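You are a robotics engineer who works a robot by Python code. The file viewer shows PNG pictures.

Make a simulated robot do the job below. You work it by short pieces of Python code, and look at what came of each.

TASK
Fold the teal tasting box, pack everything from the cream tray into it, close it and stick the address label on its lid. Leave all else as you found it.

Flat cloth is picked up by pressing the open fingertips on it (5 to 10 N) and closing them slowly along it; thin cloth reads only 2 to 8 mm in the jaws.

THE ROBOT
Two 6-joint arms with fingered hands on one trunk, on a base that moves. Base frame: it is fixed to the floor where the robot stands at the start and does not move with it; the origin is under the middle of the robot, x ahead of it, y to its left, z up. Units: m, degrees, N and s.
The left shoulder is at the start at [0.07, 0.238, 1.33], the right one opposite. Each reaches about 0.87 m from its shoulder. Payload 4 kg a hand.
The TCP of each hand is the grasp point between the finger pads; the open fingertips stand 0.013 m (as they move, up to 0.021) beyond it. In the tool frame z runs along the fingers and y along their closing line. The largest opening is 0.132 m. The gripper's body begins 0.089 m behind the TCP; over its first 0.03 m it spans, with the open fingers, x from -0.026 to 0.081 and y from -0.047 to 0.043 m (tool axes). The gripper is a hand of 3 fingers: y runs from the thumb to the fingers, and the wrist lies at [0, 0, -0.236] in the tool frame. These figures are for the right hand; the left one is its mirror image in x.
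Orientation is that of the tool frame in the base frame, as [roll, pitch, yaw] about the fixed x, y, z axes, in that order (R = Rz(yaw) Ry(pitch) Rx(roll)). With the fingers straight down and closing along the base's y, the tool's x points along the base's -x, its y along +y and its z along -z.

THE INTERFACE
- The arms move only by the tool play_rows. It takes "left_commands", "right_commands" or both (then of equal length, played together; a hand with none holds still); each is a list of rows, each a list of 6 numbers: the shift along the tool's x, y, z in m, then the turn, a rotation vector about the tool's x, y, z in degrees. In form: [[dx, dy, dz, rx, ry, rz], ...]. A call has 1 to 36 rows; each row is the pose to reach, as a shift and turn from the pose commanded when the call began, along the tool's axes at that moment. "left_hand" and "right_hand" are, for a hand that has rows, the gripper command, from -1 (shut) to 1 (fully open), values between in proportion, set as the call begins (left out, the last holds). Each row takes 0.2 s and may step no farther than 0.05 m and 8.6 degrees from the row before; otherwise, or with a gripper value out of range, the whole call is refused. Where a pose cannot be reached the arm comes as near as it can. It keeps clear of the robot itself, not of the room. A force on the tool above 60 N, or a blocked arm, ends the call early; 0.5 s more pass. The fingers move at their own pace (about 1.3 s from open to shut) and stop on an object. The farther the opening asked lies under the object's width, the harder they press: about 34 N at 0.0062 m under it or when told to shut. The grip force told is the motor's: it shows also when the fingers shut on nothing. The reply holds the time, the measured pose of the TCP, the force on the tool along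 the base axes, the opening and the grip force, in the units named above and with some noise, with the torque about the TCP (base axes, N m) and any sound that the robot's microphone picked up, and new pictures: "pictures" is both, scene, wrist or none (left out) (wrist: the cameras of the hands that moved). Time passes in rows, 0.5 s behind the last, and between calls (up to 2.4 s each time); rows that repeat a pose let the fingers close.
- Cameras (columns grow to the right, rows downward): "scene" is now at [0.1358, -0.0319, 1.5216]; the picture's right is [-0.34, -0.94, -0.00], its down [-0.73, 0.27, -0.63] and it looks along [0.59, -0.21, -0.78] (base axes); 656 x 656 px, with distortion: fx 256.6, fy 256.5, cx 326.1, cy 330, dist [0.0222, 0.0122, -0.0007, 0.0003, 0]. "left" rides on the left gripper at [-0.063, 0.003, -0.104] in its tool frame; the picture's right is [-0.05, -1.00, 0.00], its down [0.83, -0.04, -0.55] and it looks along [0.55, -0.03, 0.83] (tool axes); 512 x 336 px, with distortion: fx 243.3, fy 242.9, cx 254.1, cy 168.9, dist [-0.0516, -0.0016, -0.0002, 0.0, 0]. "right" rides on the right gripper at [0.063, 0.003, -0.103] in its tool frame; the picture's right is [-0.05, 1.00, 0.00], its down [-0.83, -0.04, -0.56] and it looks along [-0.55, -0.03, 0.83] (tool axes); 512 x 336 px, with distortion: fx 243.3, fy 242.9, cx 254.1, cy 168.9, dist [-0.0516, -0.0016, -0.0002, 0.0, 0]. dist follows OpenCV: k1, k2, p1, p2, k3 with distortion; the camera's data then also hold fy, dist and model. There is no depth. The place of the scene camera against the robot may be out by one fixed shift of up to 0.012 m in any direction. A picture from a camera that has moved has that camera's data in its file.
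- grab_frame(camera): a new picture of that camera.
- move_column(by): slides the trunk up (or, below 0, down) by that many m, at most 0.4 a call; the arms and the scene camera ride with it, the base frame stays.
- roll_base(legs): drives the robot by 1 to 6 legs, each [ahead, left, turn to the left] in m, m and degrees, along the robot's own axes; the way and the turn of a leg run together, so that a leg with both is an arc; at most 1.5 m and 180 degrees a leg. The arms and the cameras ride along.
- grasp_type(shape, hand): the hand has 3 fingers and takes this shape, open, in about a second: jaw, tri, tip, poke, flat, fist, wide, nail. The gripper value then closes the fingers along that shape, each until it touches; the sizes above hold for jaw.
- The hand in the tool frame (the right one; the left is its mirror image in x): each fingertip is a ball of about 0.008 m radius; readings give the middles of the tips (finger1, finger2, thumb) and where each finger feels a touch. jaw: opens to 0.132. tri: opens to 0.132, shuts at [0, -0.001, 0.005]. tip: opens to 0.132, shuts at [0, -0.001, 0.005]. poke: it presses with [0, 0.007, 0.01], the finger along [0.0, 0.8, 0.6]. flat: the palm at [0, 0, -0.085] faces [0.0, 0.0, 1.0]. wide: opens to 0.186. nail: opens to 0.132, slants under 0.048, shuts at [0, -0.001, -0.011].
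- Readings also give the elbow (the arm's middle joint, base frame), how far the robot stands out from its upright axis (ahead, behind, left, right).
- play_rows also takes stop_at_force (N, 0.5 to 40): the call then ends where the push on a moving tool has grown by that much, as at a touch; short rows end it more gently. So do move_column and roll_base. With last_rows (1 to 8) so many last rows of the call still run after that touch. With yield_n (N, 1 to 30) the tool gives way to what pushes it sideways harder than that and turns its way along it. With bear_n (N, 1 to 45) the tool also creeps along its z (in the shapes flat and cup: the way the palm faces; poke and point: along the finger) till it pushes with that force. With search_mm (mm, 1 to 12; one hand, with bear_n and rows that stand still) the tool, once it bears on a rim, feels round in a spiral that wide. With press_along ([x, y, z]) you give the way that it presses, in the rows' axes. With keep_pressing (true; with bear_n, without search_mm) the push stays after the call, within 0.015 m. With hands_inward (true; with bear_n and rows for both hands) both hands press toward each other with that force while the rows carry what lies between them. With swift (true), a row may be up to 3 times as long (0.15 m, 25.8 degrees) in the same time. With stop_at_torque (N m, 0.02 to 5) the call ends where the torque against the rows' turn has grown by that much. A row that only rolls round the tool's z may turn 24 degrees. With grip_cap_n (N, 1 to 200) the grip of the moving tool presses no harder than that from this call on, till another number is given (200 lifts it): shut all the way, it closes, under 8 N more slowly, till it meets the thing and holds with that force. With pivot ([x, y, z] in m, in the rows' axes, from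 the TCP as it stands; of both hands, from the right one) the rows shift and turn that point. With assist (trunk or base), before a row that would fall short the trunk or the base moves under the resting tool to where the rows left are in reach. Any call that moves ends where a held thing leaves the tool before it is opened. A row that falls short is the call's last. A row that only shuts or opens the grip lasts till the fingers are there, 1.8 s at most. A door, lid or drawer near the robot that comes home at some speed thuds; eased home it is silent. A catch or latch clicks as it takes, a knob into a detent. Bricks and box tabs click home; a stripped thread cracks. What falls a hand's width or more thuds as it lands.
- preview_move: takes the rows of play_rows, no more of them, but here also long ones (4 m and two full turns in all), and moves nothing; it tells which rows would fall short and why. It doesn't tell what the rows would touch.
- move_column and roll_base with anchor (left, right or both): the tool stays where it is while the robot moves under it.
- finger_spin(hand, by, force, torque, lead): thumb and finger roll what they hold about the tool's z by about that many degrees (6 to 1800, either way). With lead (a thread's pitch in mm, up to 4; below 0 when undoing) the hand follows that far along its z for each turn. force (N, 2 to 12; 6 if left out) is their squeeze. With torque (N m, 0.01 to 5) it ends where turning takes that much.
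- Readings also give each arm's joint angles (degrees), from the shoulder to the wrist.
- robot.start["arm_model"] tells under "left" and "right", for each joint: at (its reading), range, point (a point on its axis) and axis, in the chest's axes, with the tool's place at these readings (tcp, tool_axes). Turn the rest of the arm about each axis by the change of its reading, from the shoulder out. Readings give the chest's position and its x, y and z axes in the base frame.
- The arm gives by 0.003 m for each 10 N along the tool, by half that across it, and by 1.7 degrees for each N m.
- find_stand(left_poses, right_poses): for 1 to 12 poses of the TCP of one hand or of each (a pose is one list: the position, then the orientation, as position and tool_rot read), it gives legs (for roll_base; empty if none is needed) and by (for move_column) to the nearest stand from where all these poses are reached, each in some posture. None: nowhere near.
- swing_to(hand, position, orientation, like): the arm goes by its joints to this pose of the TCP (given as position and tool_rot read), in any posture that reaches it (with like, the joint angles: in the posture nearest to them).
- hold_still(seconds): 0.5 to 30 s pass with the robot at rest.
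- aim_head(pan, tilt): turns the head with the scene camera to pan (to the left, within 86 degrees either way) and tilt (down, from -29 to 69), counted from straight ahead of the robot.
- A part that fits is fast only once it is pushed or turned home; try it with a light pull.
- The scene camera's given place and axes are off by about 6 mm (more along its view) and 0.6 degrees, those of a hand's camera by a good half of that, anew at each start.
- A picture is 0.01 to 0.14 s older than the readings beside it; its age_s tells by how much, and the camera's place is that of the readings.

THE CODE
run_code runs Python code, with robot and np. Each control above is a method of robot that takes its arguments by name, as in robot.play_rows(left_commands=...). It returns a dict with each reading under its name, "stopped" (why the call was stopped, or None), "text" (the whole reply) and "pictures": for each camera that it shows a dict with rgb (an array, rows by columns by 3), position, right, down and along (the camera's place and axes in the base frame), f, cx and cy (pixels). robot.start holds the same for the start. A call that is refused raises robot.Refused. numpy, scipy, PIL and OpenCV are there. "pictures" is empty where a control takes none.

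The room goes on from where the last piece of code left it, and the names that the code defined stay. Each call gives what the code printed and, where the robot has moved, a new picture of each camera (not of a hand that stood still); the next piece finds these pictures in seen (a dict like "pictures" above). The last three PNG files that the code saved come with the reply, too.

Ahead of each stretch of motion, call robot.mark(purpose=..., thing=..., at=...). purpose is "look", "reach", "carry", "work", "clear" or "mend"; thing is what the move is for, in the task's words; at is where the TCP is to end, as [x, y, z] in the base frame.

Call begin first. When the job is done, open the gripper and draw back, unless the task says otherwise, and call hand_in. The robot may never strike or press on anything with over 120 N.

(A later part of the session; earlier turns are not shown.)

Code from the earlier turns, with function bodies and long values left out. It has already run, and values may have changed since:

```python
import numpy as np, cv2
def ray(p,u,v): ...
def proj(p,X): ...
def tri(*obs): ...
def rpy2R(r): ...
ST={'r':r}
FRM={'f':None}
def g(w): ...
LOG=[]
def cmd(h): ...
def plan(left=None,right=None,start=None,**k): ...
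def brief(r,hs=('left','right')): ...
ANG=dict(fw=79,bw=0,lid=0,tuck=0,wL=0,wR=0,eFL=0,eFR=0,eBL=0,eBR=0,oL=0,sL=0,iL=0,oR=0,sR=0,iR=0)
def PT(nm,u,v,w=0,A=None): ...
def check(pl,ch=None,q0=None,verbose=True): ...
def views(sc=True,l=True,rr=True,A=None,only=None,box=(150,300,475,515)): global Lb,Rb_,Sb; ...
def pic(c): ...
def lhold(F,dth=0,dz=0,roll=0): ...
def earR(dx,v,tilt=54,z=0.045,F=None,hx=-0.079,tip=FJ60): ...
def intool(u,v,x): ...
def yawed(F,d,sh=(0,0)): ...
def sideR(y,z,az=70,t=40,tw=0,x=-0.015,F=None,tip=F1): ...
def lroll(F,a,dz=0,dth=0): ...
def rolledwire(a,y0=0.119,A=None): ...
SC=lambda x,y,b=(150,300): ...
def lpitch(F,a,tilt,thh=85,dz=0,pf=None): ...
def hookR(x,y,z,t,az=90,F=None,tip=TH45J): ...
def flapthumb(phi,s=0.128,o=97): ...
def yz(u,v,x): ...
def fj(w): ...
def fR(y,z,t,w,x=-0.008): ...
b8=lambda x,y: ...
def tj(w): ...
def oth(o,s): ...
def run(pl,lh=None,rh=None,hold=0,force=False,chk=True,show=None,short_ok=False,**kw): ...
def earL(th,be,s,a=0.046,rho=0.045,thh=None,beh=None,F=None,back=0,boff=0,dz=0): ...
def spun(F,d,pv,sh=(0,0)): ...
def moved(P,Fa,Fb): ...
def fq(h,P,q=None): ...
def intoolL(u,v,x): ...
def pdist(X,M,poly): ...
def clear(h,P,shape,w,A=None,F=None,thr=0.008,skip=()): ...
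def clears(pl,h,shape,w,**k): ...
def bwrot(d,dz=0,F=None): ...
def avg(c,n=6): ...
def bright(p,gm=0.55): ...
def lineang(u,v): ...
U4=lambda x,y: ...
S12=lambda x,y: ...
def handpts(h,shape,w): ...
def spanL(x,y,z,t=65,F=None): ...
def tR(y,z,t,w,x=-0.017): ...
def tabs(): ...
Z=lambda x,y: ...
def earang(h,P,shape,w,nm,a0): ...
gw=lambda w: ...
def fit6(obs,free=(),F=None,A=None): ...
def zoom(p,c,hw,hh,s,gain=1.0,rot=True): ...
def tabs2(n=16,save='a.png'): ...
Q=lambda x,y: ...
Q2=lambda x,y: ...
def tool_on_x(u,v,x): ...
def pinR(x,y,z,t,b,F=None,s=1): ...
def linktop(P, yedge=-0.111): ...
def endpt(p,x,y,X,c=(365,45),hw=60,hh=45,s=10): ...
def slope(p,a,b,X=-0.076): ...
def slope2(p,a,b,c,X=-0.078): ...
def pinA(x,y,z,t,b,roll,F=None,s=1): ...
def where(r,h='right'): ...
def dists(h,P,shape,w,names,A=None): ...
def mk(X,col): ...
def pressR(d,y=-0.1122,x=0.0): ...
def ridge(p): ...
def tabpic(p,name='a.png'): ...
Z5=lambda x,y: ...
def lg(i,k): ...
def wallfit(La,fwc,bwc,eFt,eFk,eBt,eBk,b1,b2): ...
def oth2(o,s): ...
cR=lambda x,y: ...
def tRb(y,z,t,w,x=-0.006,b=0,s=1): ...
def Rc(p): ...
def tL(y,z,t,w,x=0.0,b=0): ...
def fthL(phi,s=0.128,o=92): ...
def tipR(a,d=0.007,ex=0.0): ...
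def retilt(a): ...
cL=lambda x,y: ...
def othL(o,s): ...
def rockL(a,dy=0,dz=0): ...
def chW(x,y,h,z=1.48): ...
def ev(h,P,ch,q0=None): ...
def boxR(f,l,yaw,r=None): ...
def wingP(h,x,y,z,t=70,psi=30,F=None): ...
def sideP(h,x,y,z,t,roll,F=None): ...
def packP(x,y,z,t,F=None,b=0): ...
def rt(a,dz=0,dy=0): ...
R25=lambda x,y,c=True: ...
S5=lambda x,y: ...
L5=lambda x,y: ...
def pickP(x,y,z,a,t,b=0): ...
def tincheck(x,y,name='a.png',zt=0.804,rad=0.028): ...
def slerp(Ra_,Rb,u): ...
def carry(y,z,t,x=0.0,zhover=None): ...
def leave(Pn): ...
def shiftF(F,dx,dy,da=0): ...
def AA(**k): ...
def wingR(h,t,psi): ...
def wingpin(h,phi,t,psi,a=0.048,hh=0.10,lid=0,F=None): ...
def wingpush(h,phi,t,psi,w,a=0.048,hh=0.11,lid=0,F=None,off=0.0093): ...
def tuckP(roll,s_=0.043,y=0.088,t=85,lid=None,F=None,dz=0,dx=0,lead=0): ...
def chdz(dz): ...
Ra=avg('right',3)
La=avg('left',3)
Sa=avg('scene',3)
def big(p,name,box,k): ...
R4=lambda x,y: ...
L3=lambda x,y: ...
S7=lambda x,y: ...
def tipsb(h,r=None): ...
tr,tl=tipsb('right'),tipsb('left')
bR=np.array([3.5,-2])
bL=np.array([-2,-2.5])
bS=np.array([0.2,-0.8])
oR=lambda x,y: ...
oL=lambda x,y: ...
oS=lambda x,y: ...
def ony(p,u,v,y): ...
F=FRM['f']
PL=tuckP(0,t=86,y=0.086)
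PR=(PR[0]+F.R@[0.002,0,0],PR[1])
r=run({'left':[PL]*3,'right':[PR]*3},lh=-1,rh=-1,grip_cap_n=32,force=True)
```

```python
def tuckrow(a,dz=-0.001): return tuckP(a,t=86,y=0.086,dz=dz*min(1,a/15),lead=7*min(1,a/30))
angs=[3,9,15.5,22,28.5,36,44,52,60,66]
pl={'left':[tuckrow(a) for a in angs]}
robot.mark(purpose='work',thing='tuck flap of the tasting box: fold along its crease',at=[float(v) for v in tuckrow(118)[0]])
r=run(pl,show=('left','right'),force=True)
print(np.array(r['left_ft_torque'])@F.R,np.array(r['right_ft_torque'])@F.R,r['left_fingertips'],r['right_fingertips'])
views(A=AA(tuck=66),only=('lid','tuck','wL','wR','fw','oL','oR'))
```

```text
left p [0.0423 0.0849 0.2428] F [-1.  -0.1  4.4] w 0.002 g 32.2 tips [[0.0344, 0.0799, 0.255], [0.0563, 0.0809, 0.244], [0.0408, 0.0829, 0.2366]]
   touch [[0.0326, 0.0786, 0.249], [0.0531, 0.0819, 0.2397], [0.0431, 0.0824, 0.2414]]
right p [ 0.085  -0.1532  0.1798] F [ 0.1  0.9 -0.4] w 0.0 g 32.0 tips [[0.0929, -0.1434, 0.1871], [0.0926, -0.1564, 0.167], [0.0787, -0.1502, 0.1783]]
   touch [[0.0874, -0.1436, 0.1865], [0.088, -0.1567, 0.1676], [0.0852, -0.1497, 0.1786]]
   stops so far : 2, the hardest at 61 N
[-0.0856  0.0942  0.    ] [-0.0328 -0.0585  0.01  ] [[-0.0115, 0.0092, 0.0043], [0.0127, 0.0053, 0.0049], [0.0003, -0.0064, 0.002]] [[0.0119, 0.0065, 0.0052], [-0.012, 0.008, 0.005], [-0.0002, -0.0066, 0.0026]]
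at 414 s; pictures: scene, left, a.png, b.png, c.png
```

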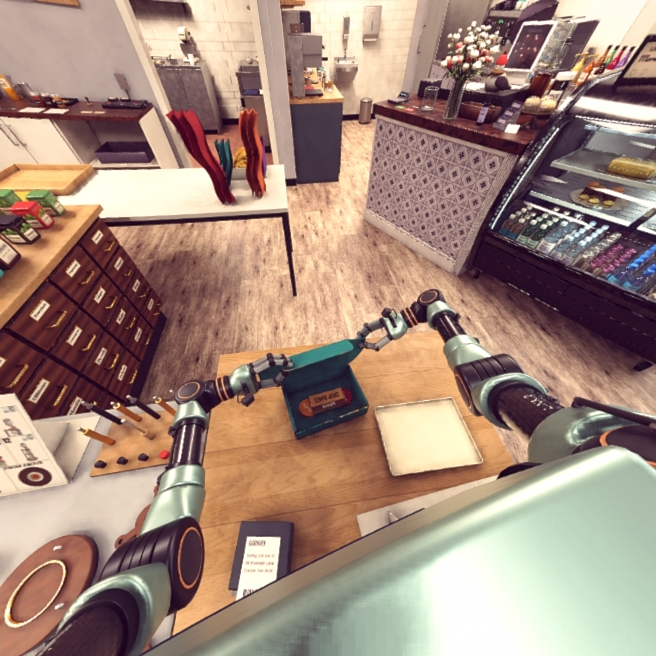

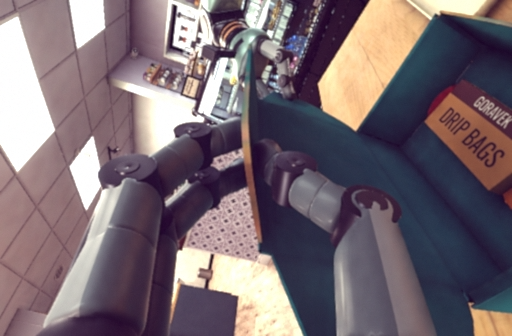

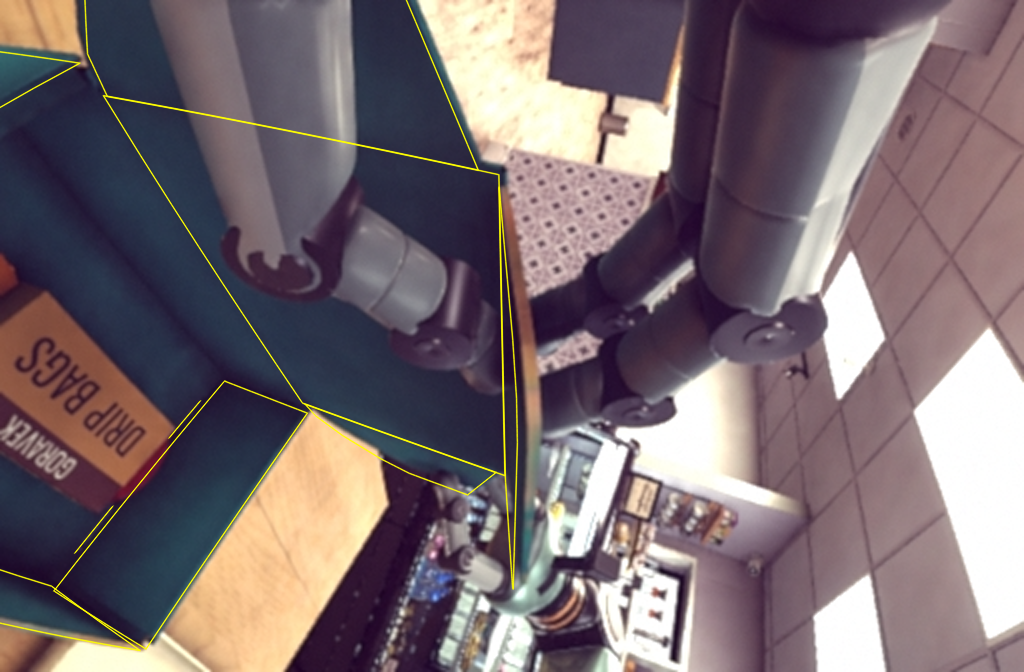

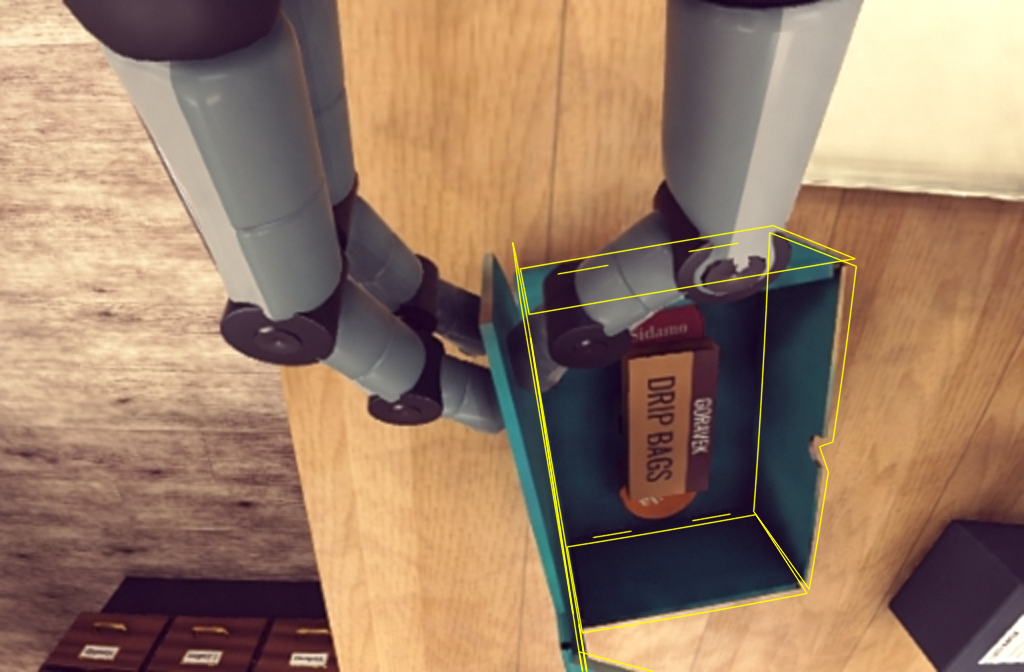

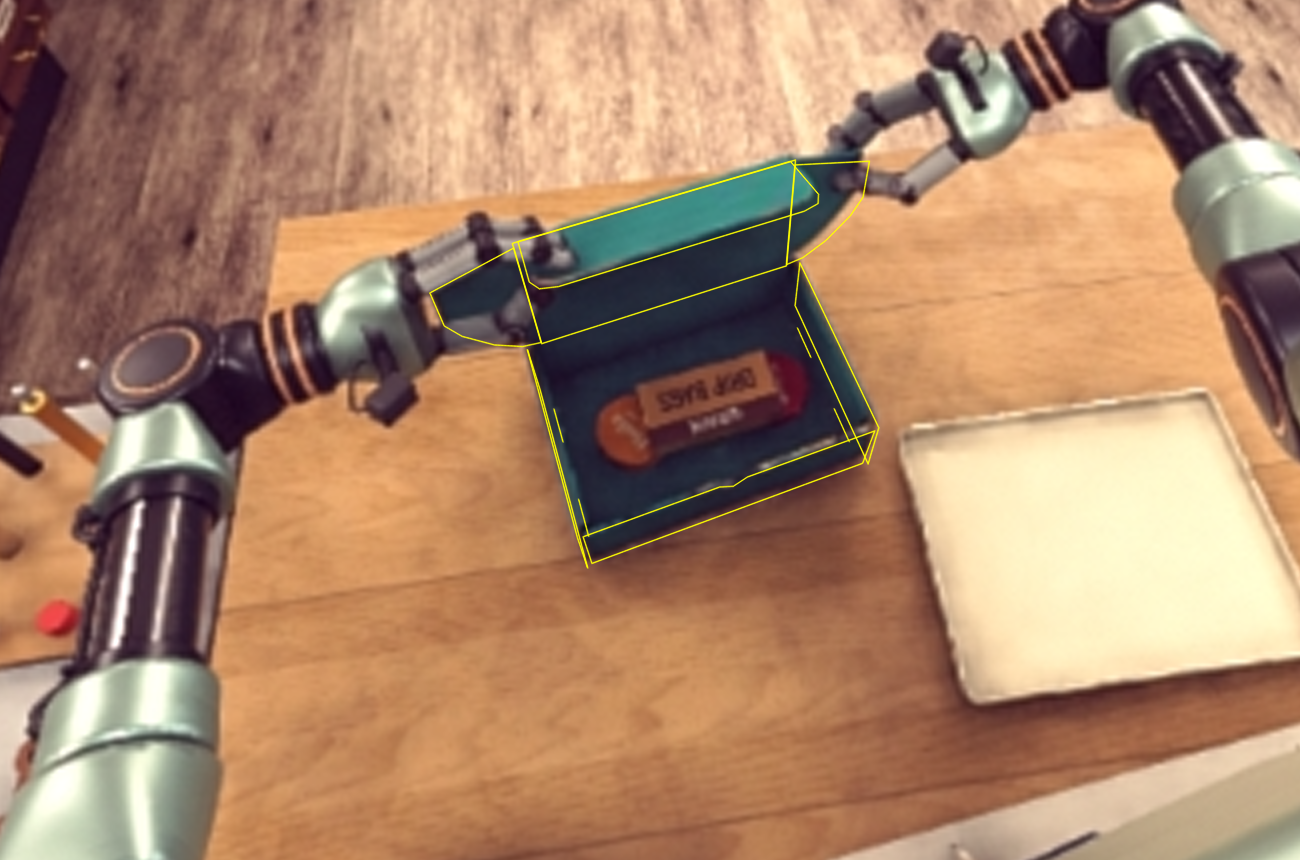

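```python
for a in(110,115,120,124): print(a,dists('left',tuckrow(a),'jaw',0.002,('lid','wL'),A=AA(tuck=a-3)))
angs=[70,78,86,94,102,110,116,119]
pl={'left':[tuckrow(a) for a in angs]};check(pl)
r=run(pl,show=('left','right'),force=True)
print(np.array(r['left_ft_torque'])@F.R,np.array(r['right_ft_torque'])@F.R,r['left_fingertips'],r['right_fingertips'])
views(A=AA(tuck=116),only=('lid','tuck','wL','wR','fw','oL','oR'))
```

```text
110 {'lid': (np.float64(17.1), 'th1', array([0.052, 0.118, 0.181])), 'wL': (np.float64(11.9), 'th2', array([0.054, 0.127, 0.175]))}
115 {'lid': (np.float64(13.5), 'th1', array([0.056, 0.118, 0.178])), 'wL': (np.float64(7.5), 'th2', array([0.059, 0.127, 0.173]))}
120 {'lid': (np.float64(9.8), 'th1', array([0.06 , 0.118, 0.176])), 'wL': (np.float64(2.9), 'th2', array([0.063, 0.127, 0.171]))}
124 {'lid': (np.float64(6.9), 'th1', array([0.064, 0.118, 0.175])), 'wL': (np.float64(-0.9), 'th2', array([0.067, 0.127, 0.17 ]))}
left 8 rows ikerr 0.000 card 0.291 rods 0.087 q [  25.   -5.    0.   37.   90.  -84. -153.] j2margin 4 j4min 37 |j5|max 90 |j6| 83-84 |j7|max 153
left p [0.0431 0.0844 0.2039] F [-0.8 -1.   3.4] w 0.0024 g 32.1 tips [[0.0278, 0.0795, 0.2041], [0.0506, 0.0804, 0.2157], [0.0471, 0.0824, 0.1989]]
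   touch [[0.0317, 0.0798, 0.2008], [0.0515, 0.0808, 0.2113], [0.0438, 0.0818, 0.2031]]
right p [ 0.0851 -0.1532  0.1797] F [-0.   1.7  0.2] w 0.0 g 31.8 tips [[0.093, -0.1434, 0.187], [0.0927, -0.1564, 0.1669], [0.0788, -0.1502, 0.1782]]
   touch [[0.0872, -0.1437, 0.1865], [0.0876, -0.1572, 0.1679], [0.0853, -0.1494, 0.1786]]
   stops so far : 2, the hardest at 61 N
[-0.079   0.0238 -0.03  ] [ 0.0281 -0.0414  0.04  ] [[-0.0127, 0.009, 0.0041], [0.0127, 0.0053, 0.0049], [0.0003, -0.0064, 0.002]] [[0.0119, 0.0065, 0.0052], [-0.012, 0.008, 0.005], [-0.0002, -0.0066, 0.0026]]
at 416 s; pictures: scene, left, a.png, b.png, c.png
```

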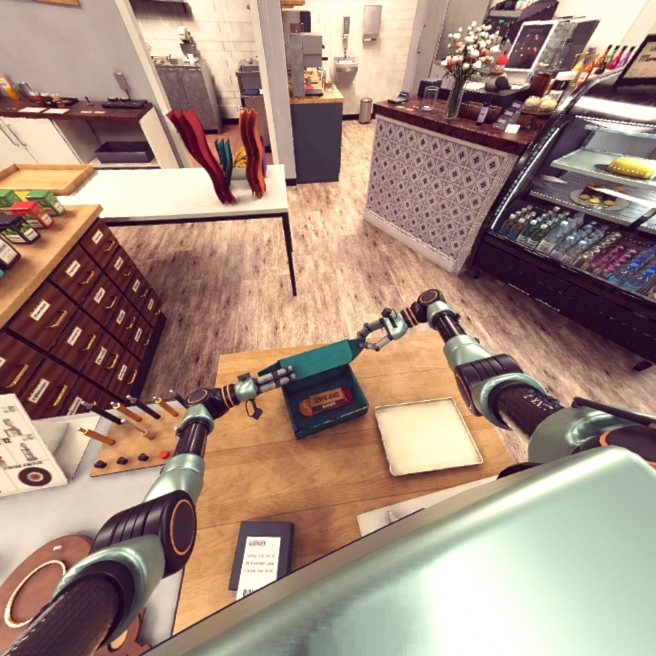

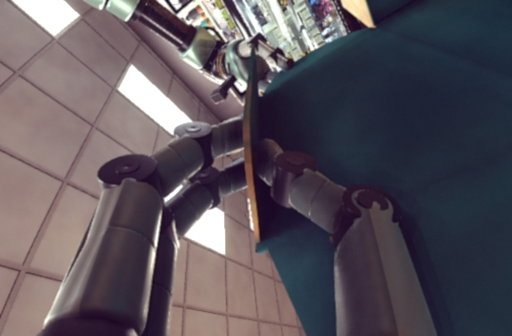

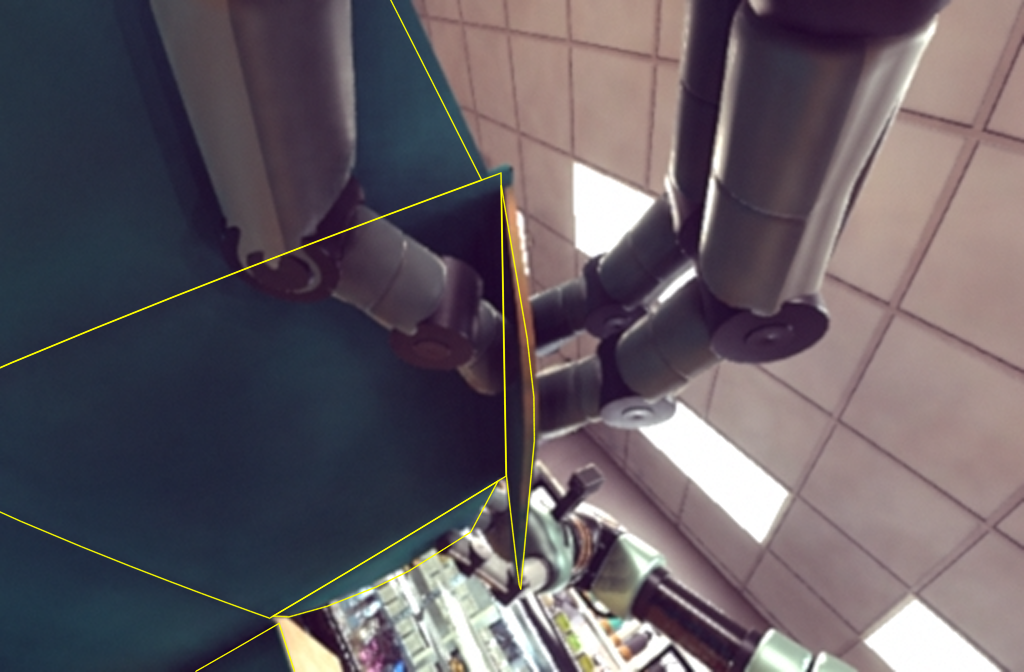

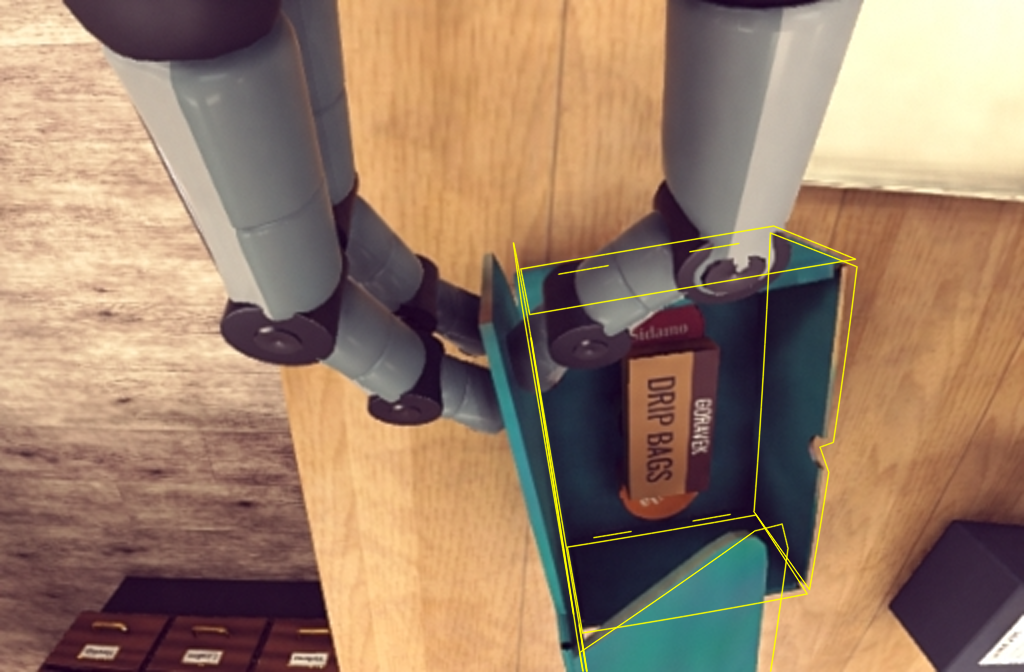

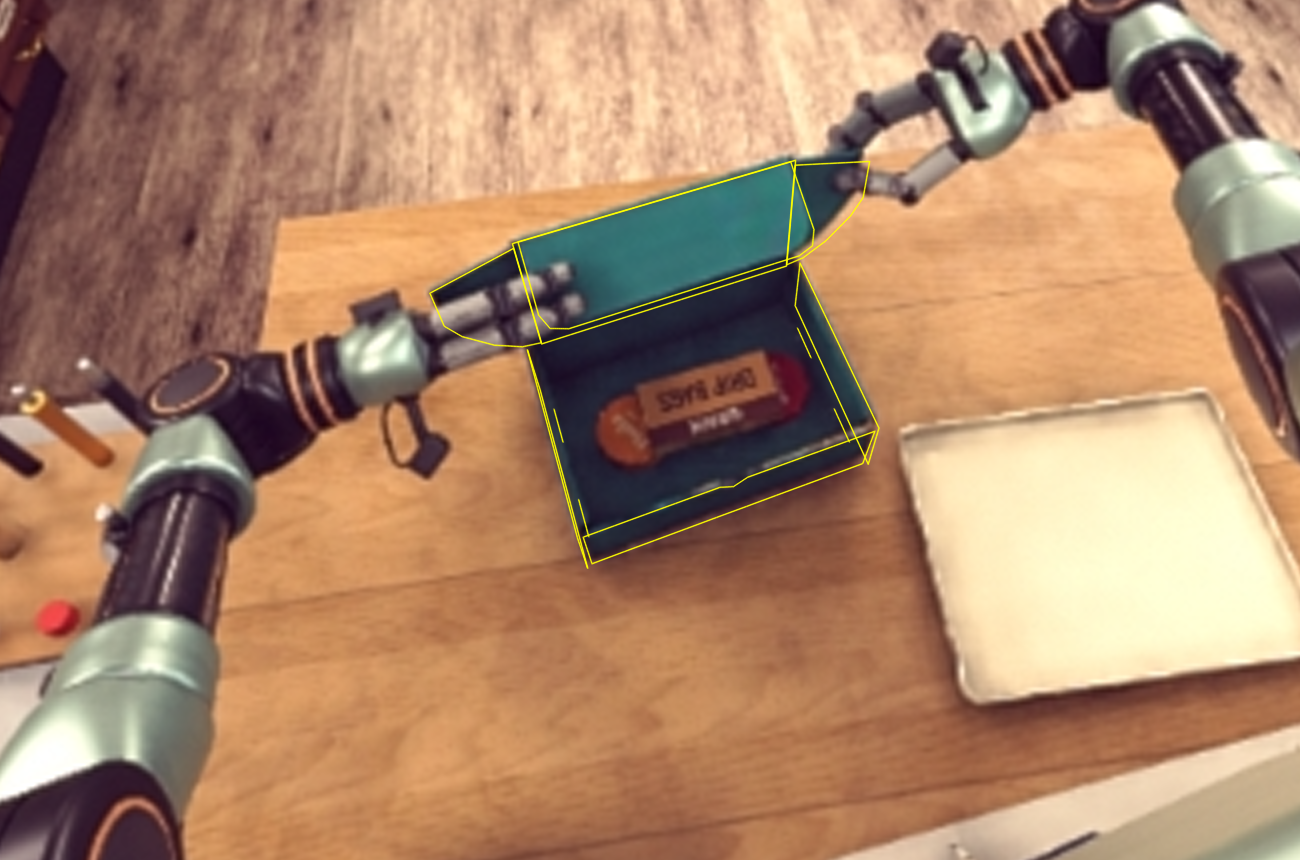

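```python
def tuckback(a): return tuckP(a,t=86,y=0.086,dz=0,lead=np.interp(a,[80,119],[2,7]))
pl1={'left':[tuckback(a) for a in(114,107,100,93,86,79)]}
PLw=wingpin('left',0,58,8,a=0.042);Pq=(PLw[0]-0.045*PLw[1][:,2],PLw[1])
s0=pl1['left'][-1];s1=tuckP(72,t=86,y=0.086);s2=tuckP(66,t=86,y=0.092)
w1=tuckP(62,t=84,y=0.135);w2=(F.p([0.06,0.195,0.235]),slerp(w1[1],Pq[1],0.6))
pl2=plan(left=[w1,w2,Pq,PLw],start={'left':s2},v=0.035,rad=0.02);pl2['left']=[s1,s2]+pl2['left']
check(pl2);clears(pl2,'left','jaw',0.036,A=AA(tuck=64),thr=0.01)
```

```text
left 14 rows ikerr 0.000 card 0.291 rods 0.106 q [ 21.  -3.   0.  66.  56. -81.   2.] j2margin 4 j4min 59 |j5|max 86 |j6| 81-84 |j7|max 85
  row 1 tuck-f20t 10
at 416 s; pictures: none, as the robot has not moved
```

```python
robot.mark(purpose='clear',thing='tuck flap: ease it back and let go',at=[float(v) for v in w1[0]])
r=run(pl1,show=('left','right'),force=True)
print(np.array(r['left_ft_torque'])@F.R)
robot.mark(purpose='reach',thing='left wing of the tasting box lid',at=[float(v) for v in PLw[0]])
r=run(pl2,lh=g(0.036),show=('left','right'),force=True)
views(A=AA(tuck=64),only=('lid','tuck','wL','wR','fw','oL','oR'))
```

```text
left p [0.0402 0.0846 0.2341] F [ 0.9 -2.   1.1] w 0.0016 g 31.6 tips [[0.0303, 0.0795, 0.2432], [0.0539, 0.0807, 0.2371], [0.0392, 0.0817, 0.2281]]
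   touch [[0.0285, 0.0795, 0.2379], [0.0518, 0.0807, 0.2331], [0.0406, 0.0813, 0.2329]]
right p [ 0.085  -0.1532  0.1798] F [0.1 0.9 0.7] w 0.0 g 32.2 tips [[0.0929, -0.1435, 0.1871], [0.0926, -0.1564, 0.167], [0.0787, -0.1502, 0.1783]]
   touch [[0.0866, -0.144, 0.1862], [0.0876, -0.1564, 0.1672], [0.0844, -0.149, 0.1785]]
   stops so far : 2, the hardest at 61 N
[-0.0499  0.0024  0.05  ]
Traceback (most recent call last):
  File "code308", line 5, in <module>
    r=run(pl2,lh=g(0.036),show=('left','right'),force=True)
  File "code110", line 11, in run
    r=robot.play_rows(**a,**kw);ST['r']=r;LOG.append(r['text'])
Refused: row 1 steps farther than a row can; nothing moved
at 418 s; pictures: scene, left
```

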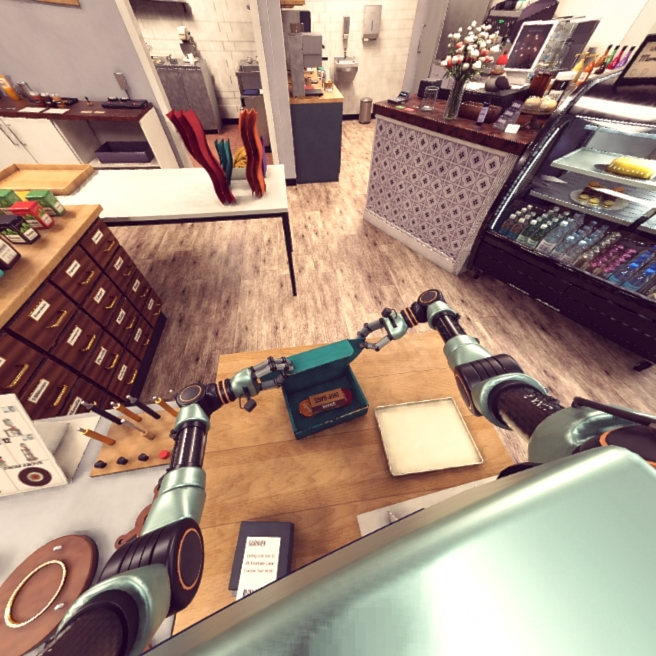

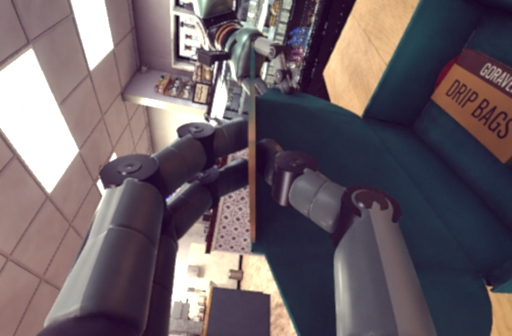

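```python
s1=tuckP(75,t=86,y=0.087);s2=tuckP(70,t=86,y=0.095)
w1=tuckP(64,t=84,y=0.135)
pl2=plan(left=[w1,w2,Pq,PLw],start={'left':s2},v=0.035,rad=0.02);pl2['left']=[s1,s2]+pl2['left']
clears(pl2,'left','jaw',0.036,A=AA(tuck=72),thr=0.008)
r=run(pl2,lh=g(0.036),show=('left','right'),force=True)
views(A=AA(tuck=68),only=('lid','tuck','wL','wR','fw','oL','oR'))
```

```text
left p [0.0837 0.1534 0.1788] F [0.2 0.7 0.3] w 0.0357 g 0.0 tips [[0.1111, 0.147, 0.186], [0.1091, 0.159, 0.1658], [0.0573, 0.1462, 0.1765]]
right p [ 0.0851 -0.1536  0.1799] F [ 0.6 -0.6  0.6] w 0.0 g 32.5 tips [[0.093, -0.1439, 0.1872], [0.0927, -0.1568, 0.1671], [0.0788, -0.1506, 0.1784]]
   touch [[0.0873, -0.1444, 0.1868], [0.087, -0.1562, 0.168], [0.0854, -0.149, 0.1787]]
   stops so far : 2, the hardest at 61 N
at 421 s; pictures: scene, left, a.png, b.png, c.png
```

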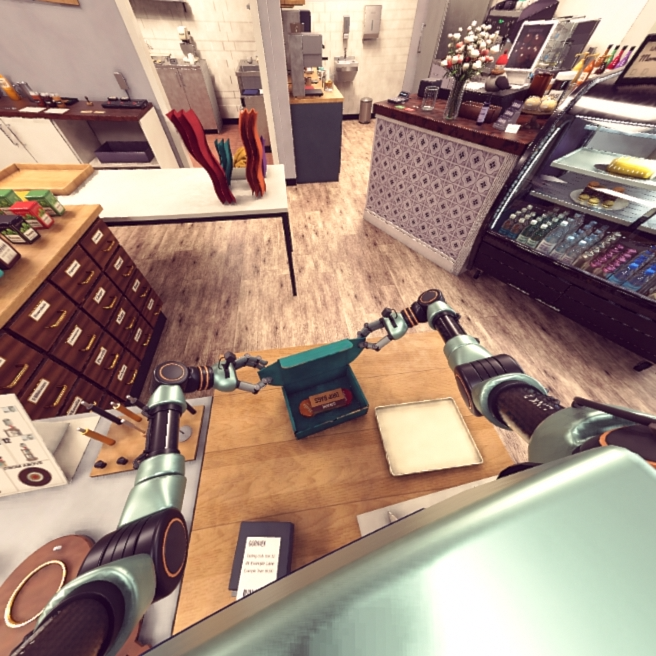

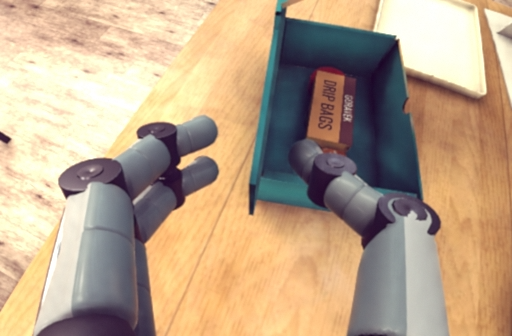

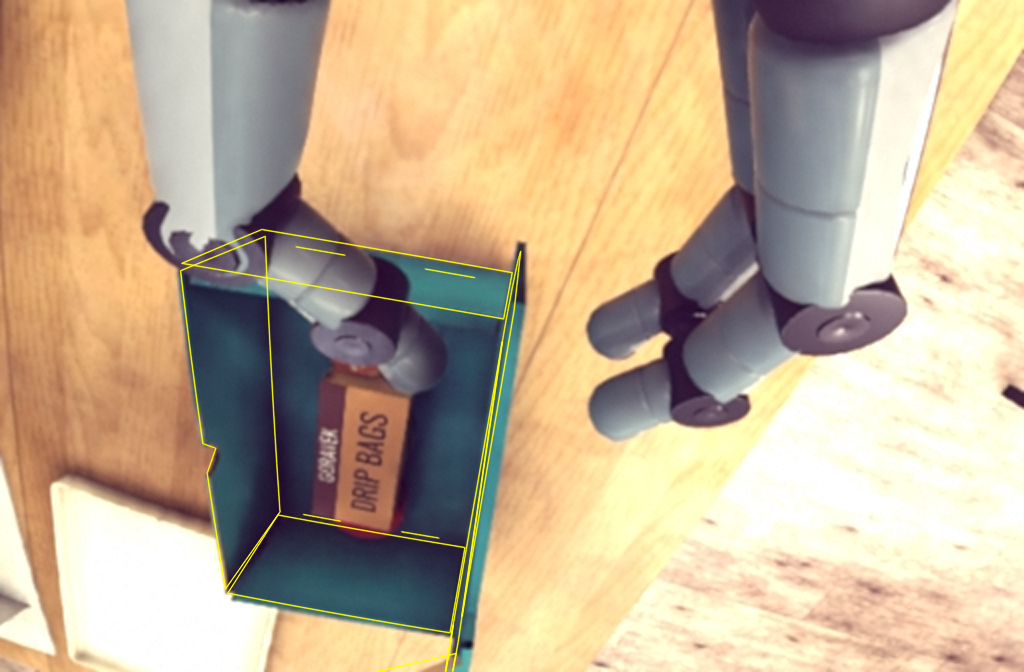

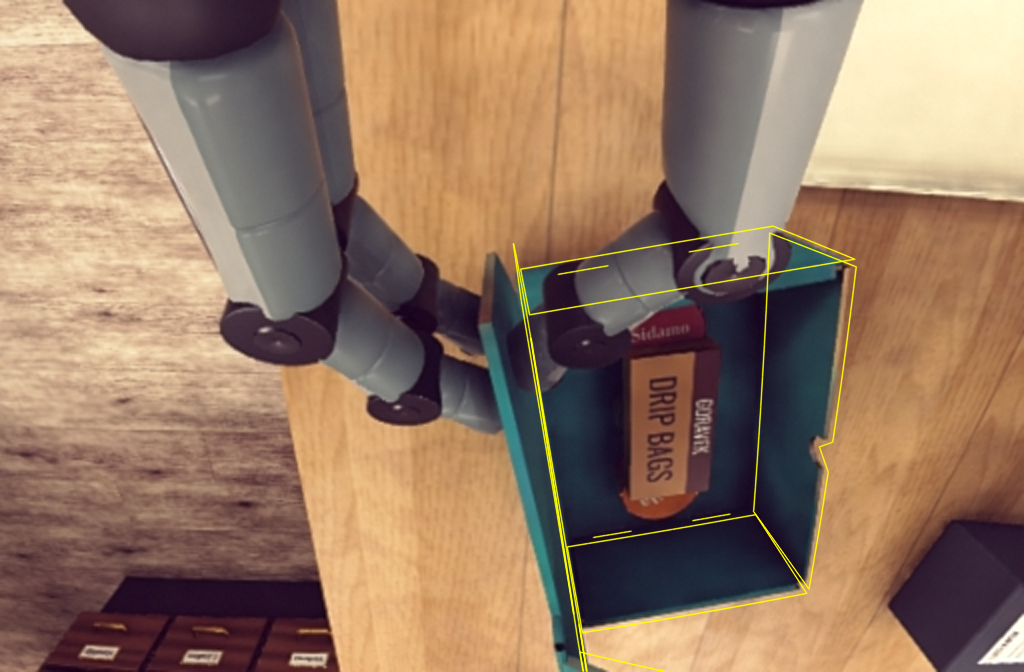

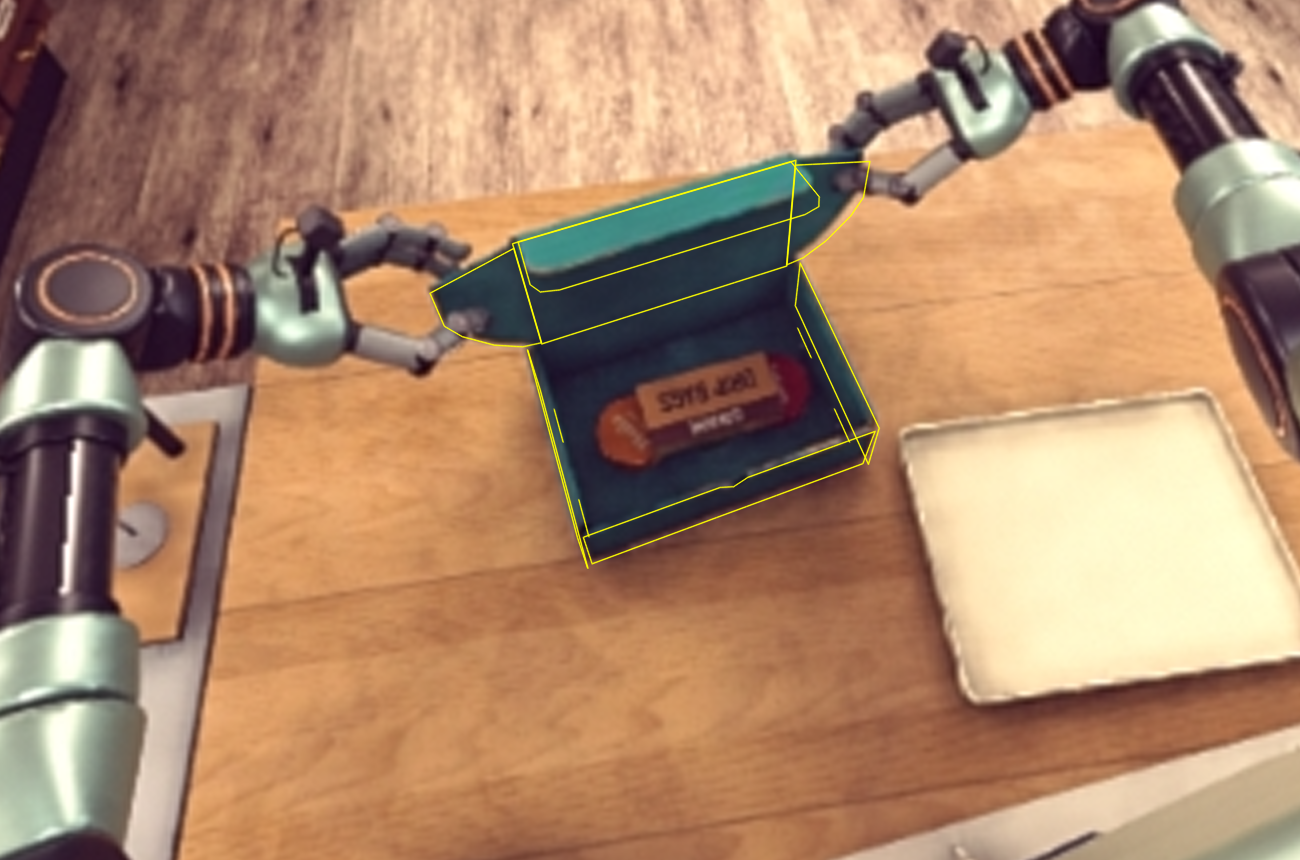

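```python
FRM['f']=shiftF(FRM['f'],0.0005,0.003,0);F=FRM['f'];ANG['tuck']=57
PL=wingpin('left',0,58,8,a=0.044)
print(F.inv(PL[0]),F.inv(cmd('left')[0]))
r=run({'left':[PL]*3},lh=-1,grip_cap_n=28,force=True,show=('left','right'))
```

```text
[0.083  0.1552 0.1795] [0.0825 0.1502 0.1795]
left p [0.0837 0.1552 0.1798] Fmean [-0.25  0.14 -0.22] w 0.0091 g 0.0 tips [[0.0994, 0.1465, 0.1867], [0.0966, 0.1585, 0.1672], [0.0703, 0.15, 0.1784]]
right p [ 0.0847 -0.1566  0.1799] Fmean [ 0.15 -0.14 -0.13] w 0.0 g 31.8 tips [[0.0926, -0.1469, 0.1872], [0.0923, -0.1598, 0.1671], [0.0784, -0.1536, 0.1784]]
   touch [[0.0862, -0.1477, 0.1873], [0.0875, -0.1594, 0.168], [0.0842, -0.1527, 0.1787]]
   stops so far : 2, the hardest at 61 N
at 422 s; pictures: scene, left
```

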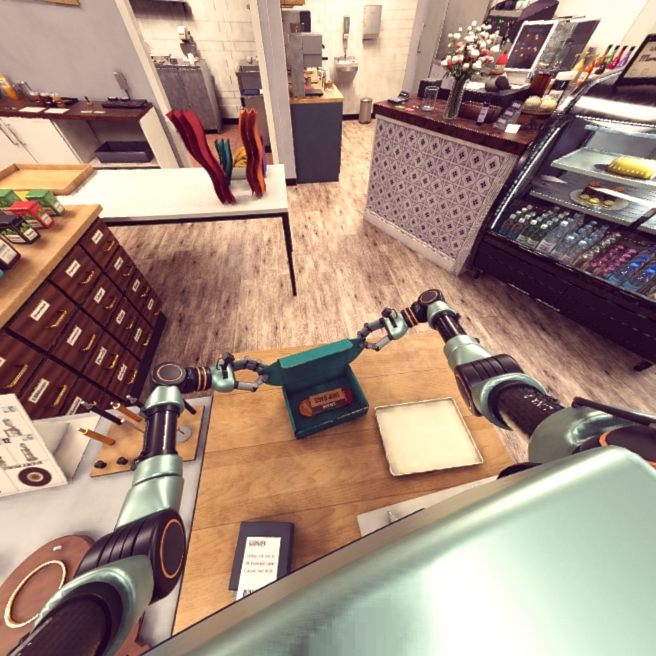

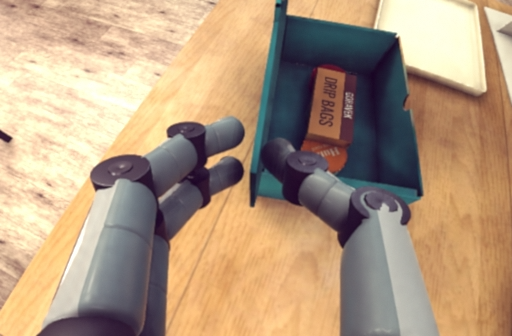

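```python
F0=FRM['f'];AW={'left':0.044,'right':0.045}
def ease(u): return 0.5-0.5*np.cos(np.pi*u)
pl={'left':[cmd('left')],'right':[cmd('right')]}
N=7
for i in range(1,N+1):
    u=ease(i/N);Fs=shiftF(F0,0,0.04*u)
    pl['left'].append(wingpin('left',24*u,58,8+20*u,a=AW['left'],F=Fs))
    pl['right'].append(wingpin('right',-3+27*u,58,8+20*u,a=AW['right'],F=Fs))
print(F0.inv(pl['right'][0][0]),F0.inv(pl['right'][1][0]));check(pl)
robot.mark(purpose='work',thing='wings of the tasting box lid: fold both inward',at=[float(v) for v in pl['right'][-1][0]])
FRM['f']=Fs;F=Fs
r=run(pl,force=True)
print(np.array(r['left_ft_torque'])@F.R,np.array(r['right_ft_torque'])@F.R)
views(A=AA(wL=24,wR=24),only=('lid','tuck','wL','wR','fw','oL','oR'))
```

```text
[ 0.0841 -0.156   0.1797] [ 0.0842 -0.1542  0.1794]
left 8 rows ikerr 0.000 card 0.313 rods 0.118 q [  4.  -0.   0.  88.  54. -68.  18.] j2margin 8 j4min 66 |j5|max 56 |j6| 68-81 |j7|max 18
right 8 rows ikerr 0.000 card 0.043 rods 0.482 q [  6.  26.   0.  78.  83. -68.   8.] j2margin 36 j4min 40 |j5|max 85 |j6| 68-92 |j7|max 18
left p [0.0624 0.153  0.1804] F [ 0.3  3.5 -0.2] w 0.0001 g 28.1 tips [[0.0724, 0.1463, 0.1883], [0.0683, 0.1571, 0.1671], [0.057, 0.1475, 0.179]]
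   touch [[0.0679, 0.1454, 0.1874], [0.0644, 0.1567, 0.1677], [0.0632, 0.1487, 0.177]]
right p [ 0.0637 -0.1524  0.1807] F [-0.2 -3.5  0.8] w 0.0 g 31.8 tips [[0.0746, -0.146, 0.188], [0.069, -0.1578, 0.1677], [0.0589, -0.1475, 0.1792]]
   touch [[0.069, -0.1447, 0.1876], [0.065, -0.1561, 0.1685], [0.0646, -0.1489, 0.1788]]
   stops so far : 2, the hardest at 61 N
[ 0.069  -0.0233 -0.07  ] [-0.0518 -0.0376  0.08  ]
at 424 s; pictures: scene, right, left, a.png, b.png, c.png
```

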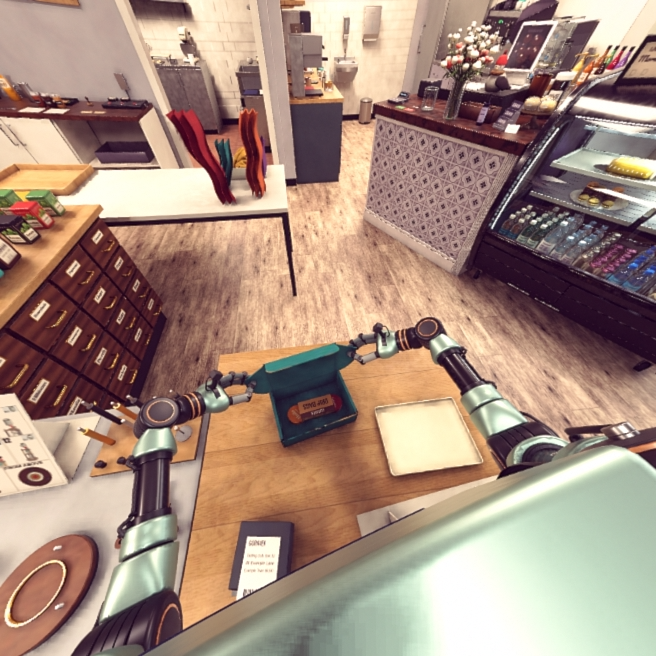

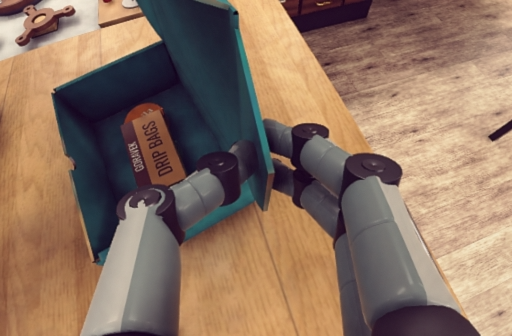

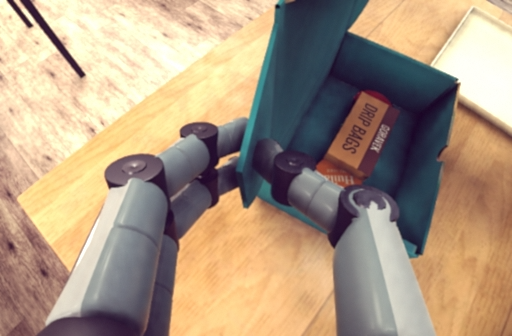

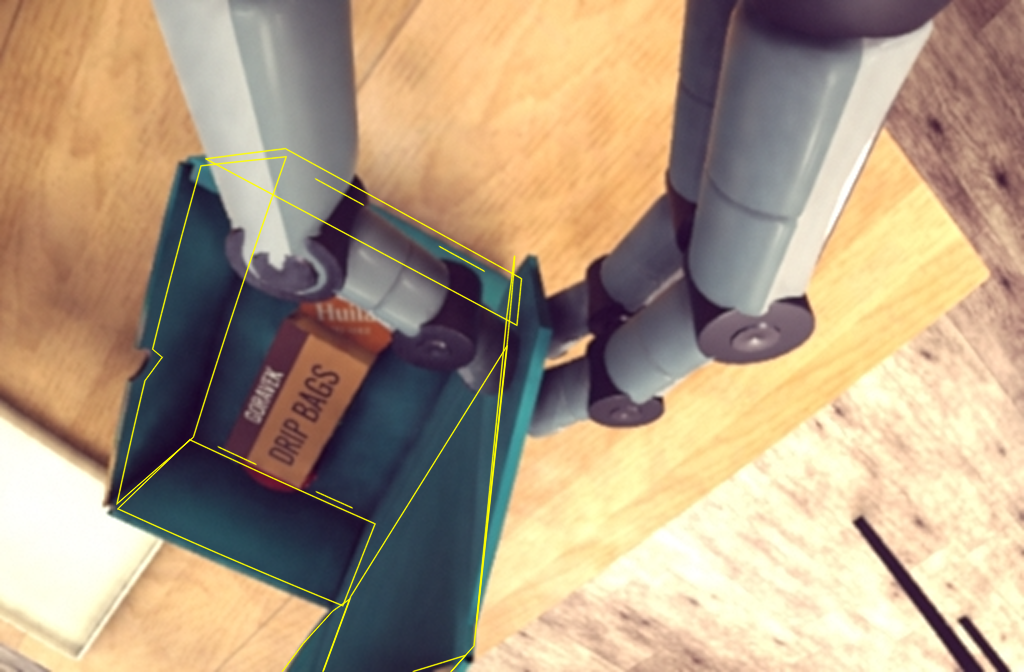

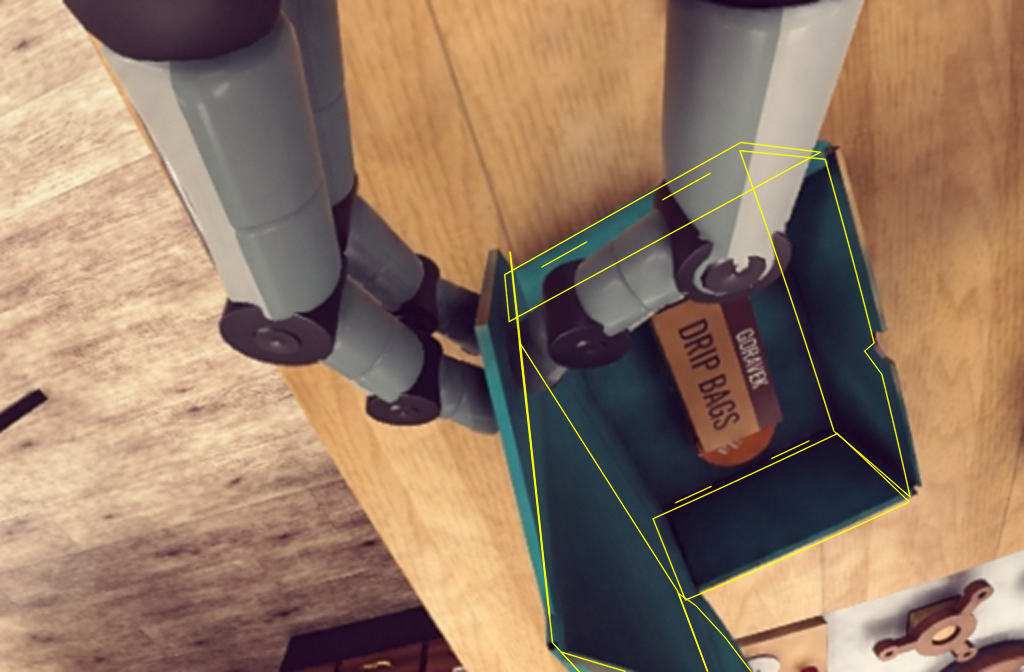

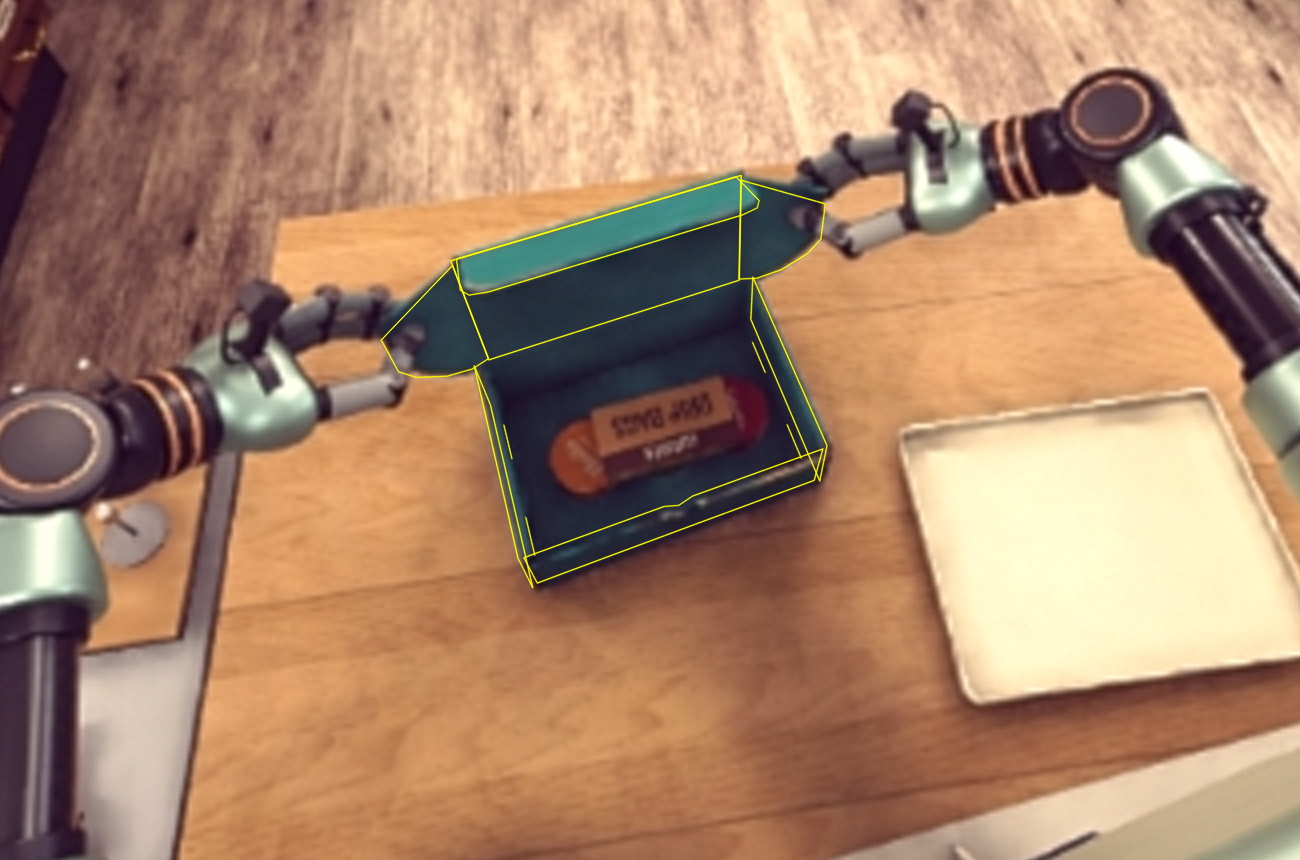

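```python
CW={h:cmd(h) for h in('left','right')}
r=robot.move_column(by=0.07,anchor='both');ST['r']=r;LOG.append(r['text']);brief(r);print(r['chest position'],r['trunk travel left (down, up)'])
for h in CW: print(F.inv(CW[h][0]),F.inv(cmd(h)[0]))
```

```text
left p [0.0626 0.1531 0.1799] F [-1.   3.1  0.3] w 0.0001 g 27.7 tips [[0.0726, 0.1464, 0.1878], [0.0685, 0.1571, 0.1666], [0.0572, 0.1476, 0.1785]]
   touch [[0.0681, 0.1464, 0.1874], [0.0648, 0.1561, 0.1674], [0.0635, 0.149, 0.1771]]
right p [ 0.0636 -0.1522  0.1805] F [-0.4 -3.3  0.2] w 0.0 g 31.6 tips [[0.0745, -0.1459, 0.1878], [0.0689, -0.1576, 0.1675], [0.0588, -0.1473, 0.179]]
   touch [[0.0688, -0.1453, 0.1872], [0.0651, -0.156, 0.1682], [0.0644, -0.1483, 0.1786]]
   stops so far : 2, the hardest at 61 N
[0.5106, -0.3487, 1.4883] [-0.936, 0.004]
[0.0637 0.1509 0.1803] [0.0635 0.1515 0.1802]
[ 0.0633 -0.1519  0.1803] [ 0.0635 -0.1512  0.1804]
at 426 s; pictures: scene
```

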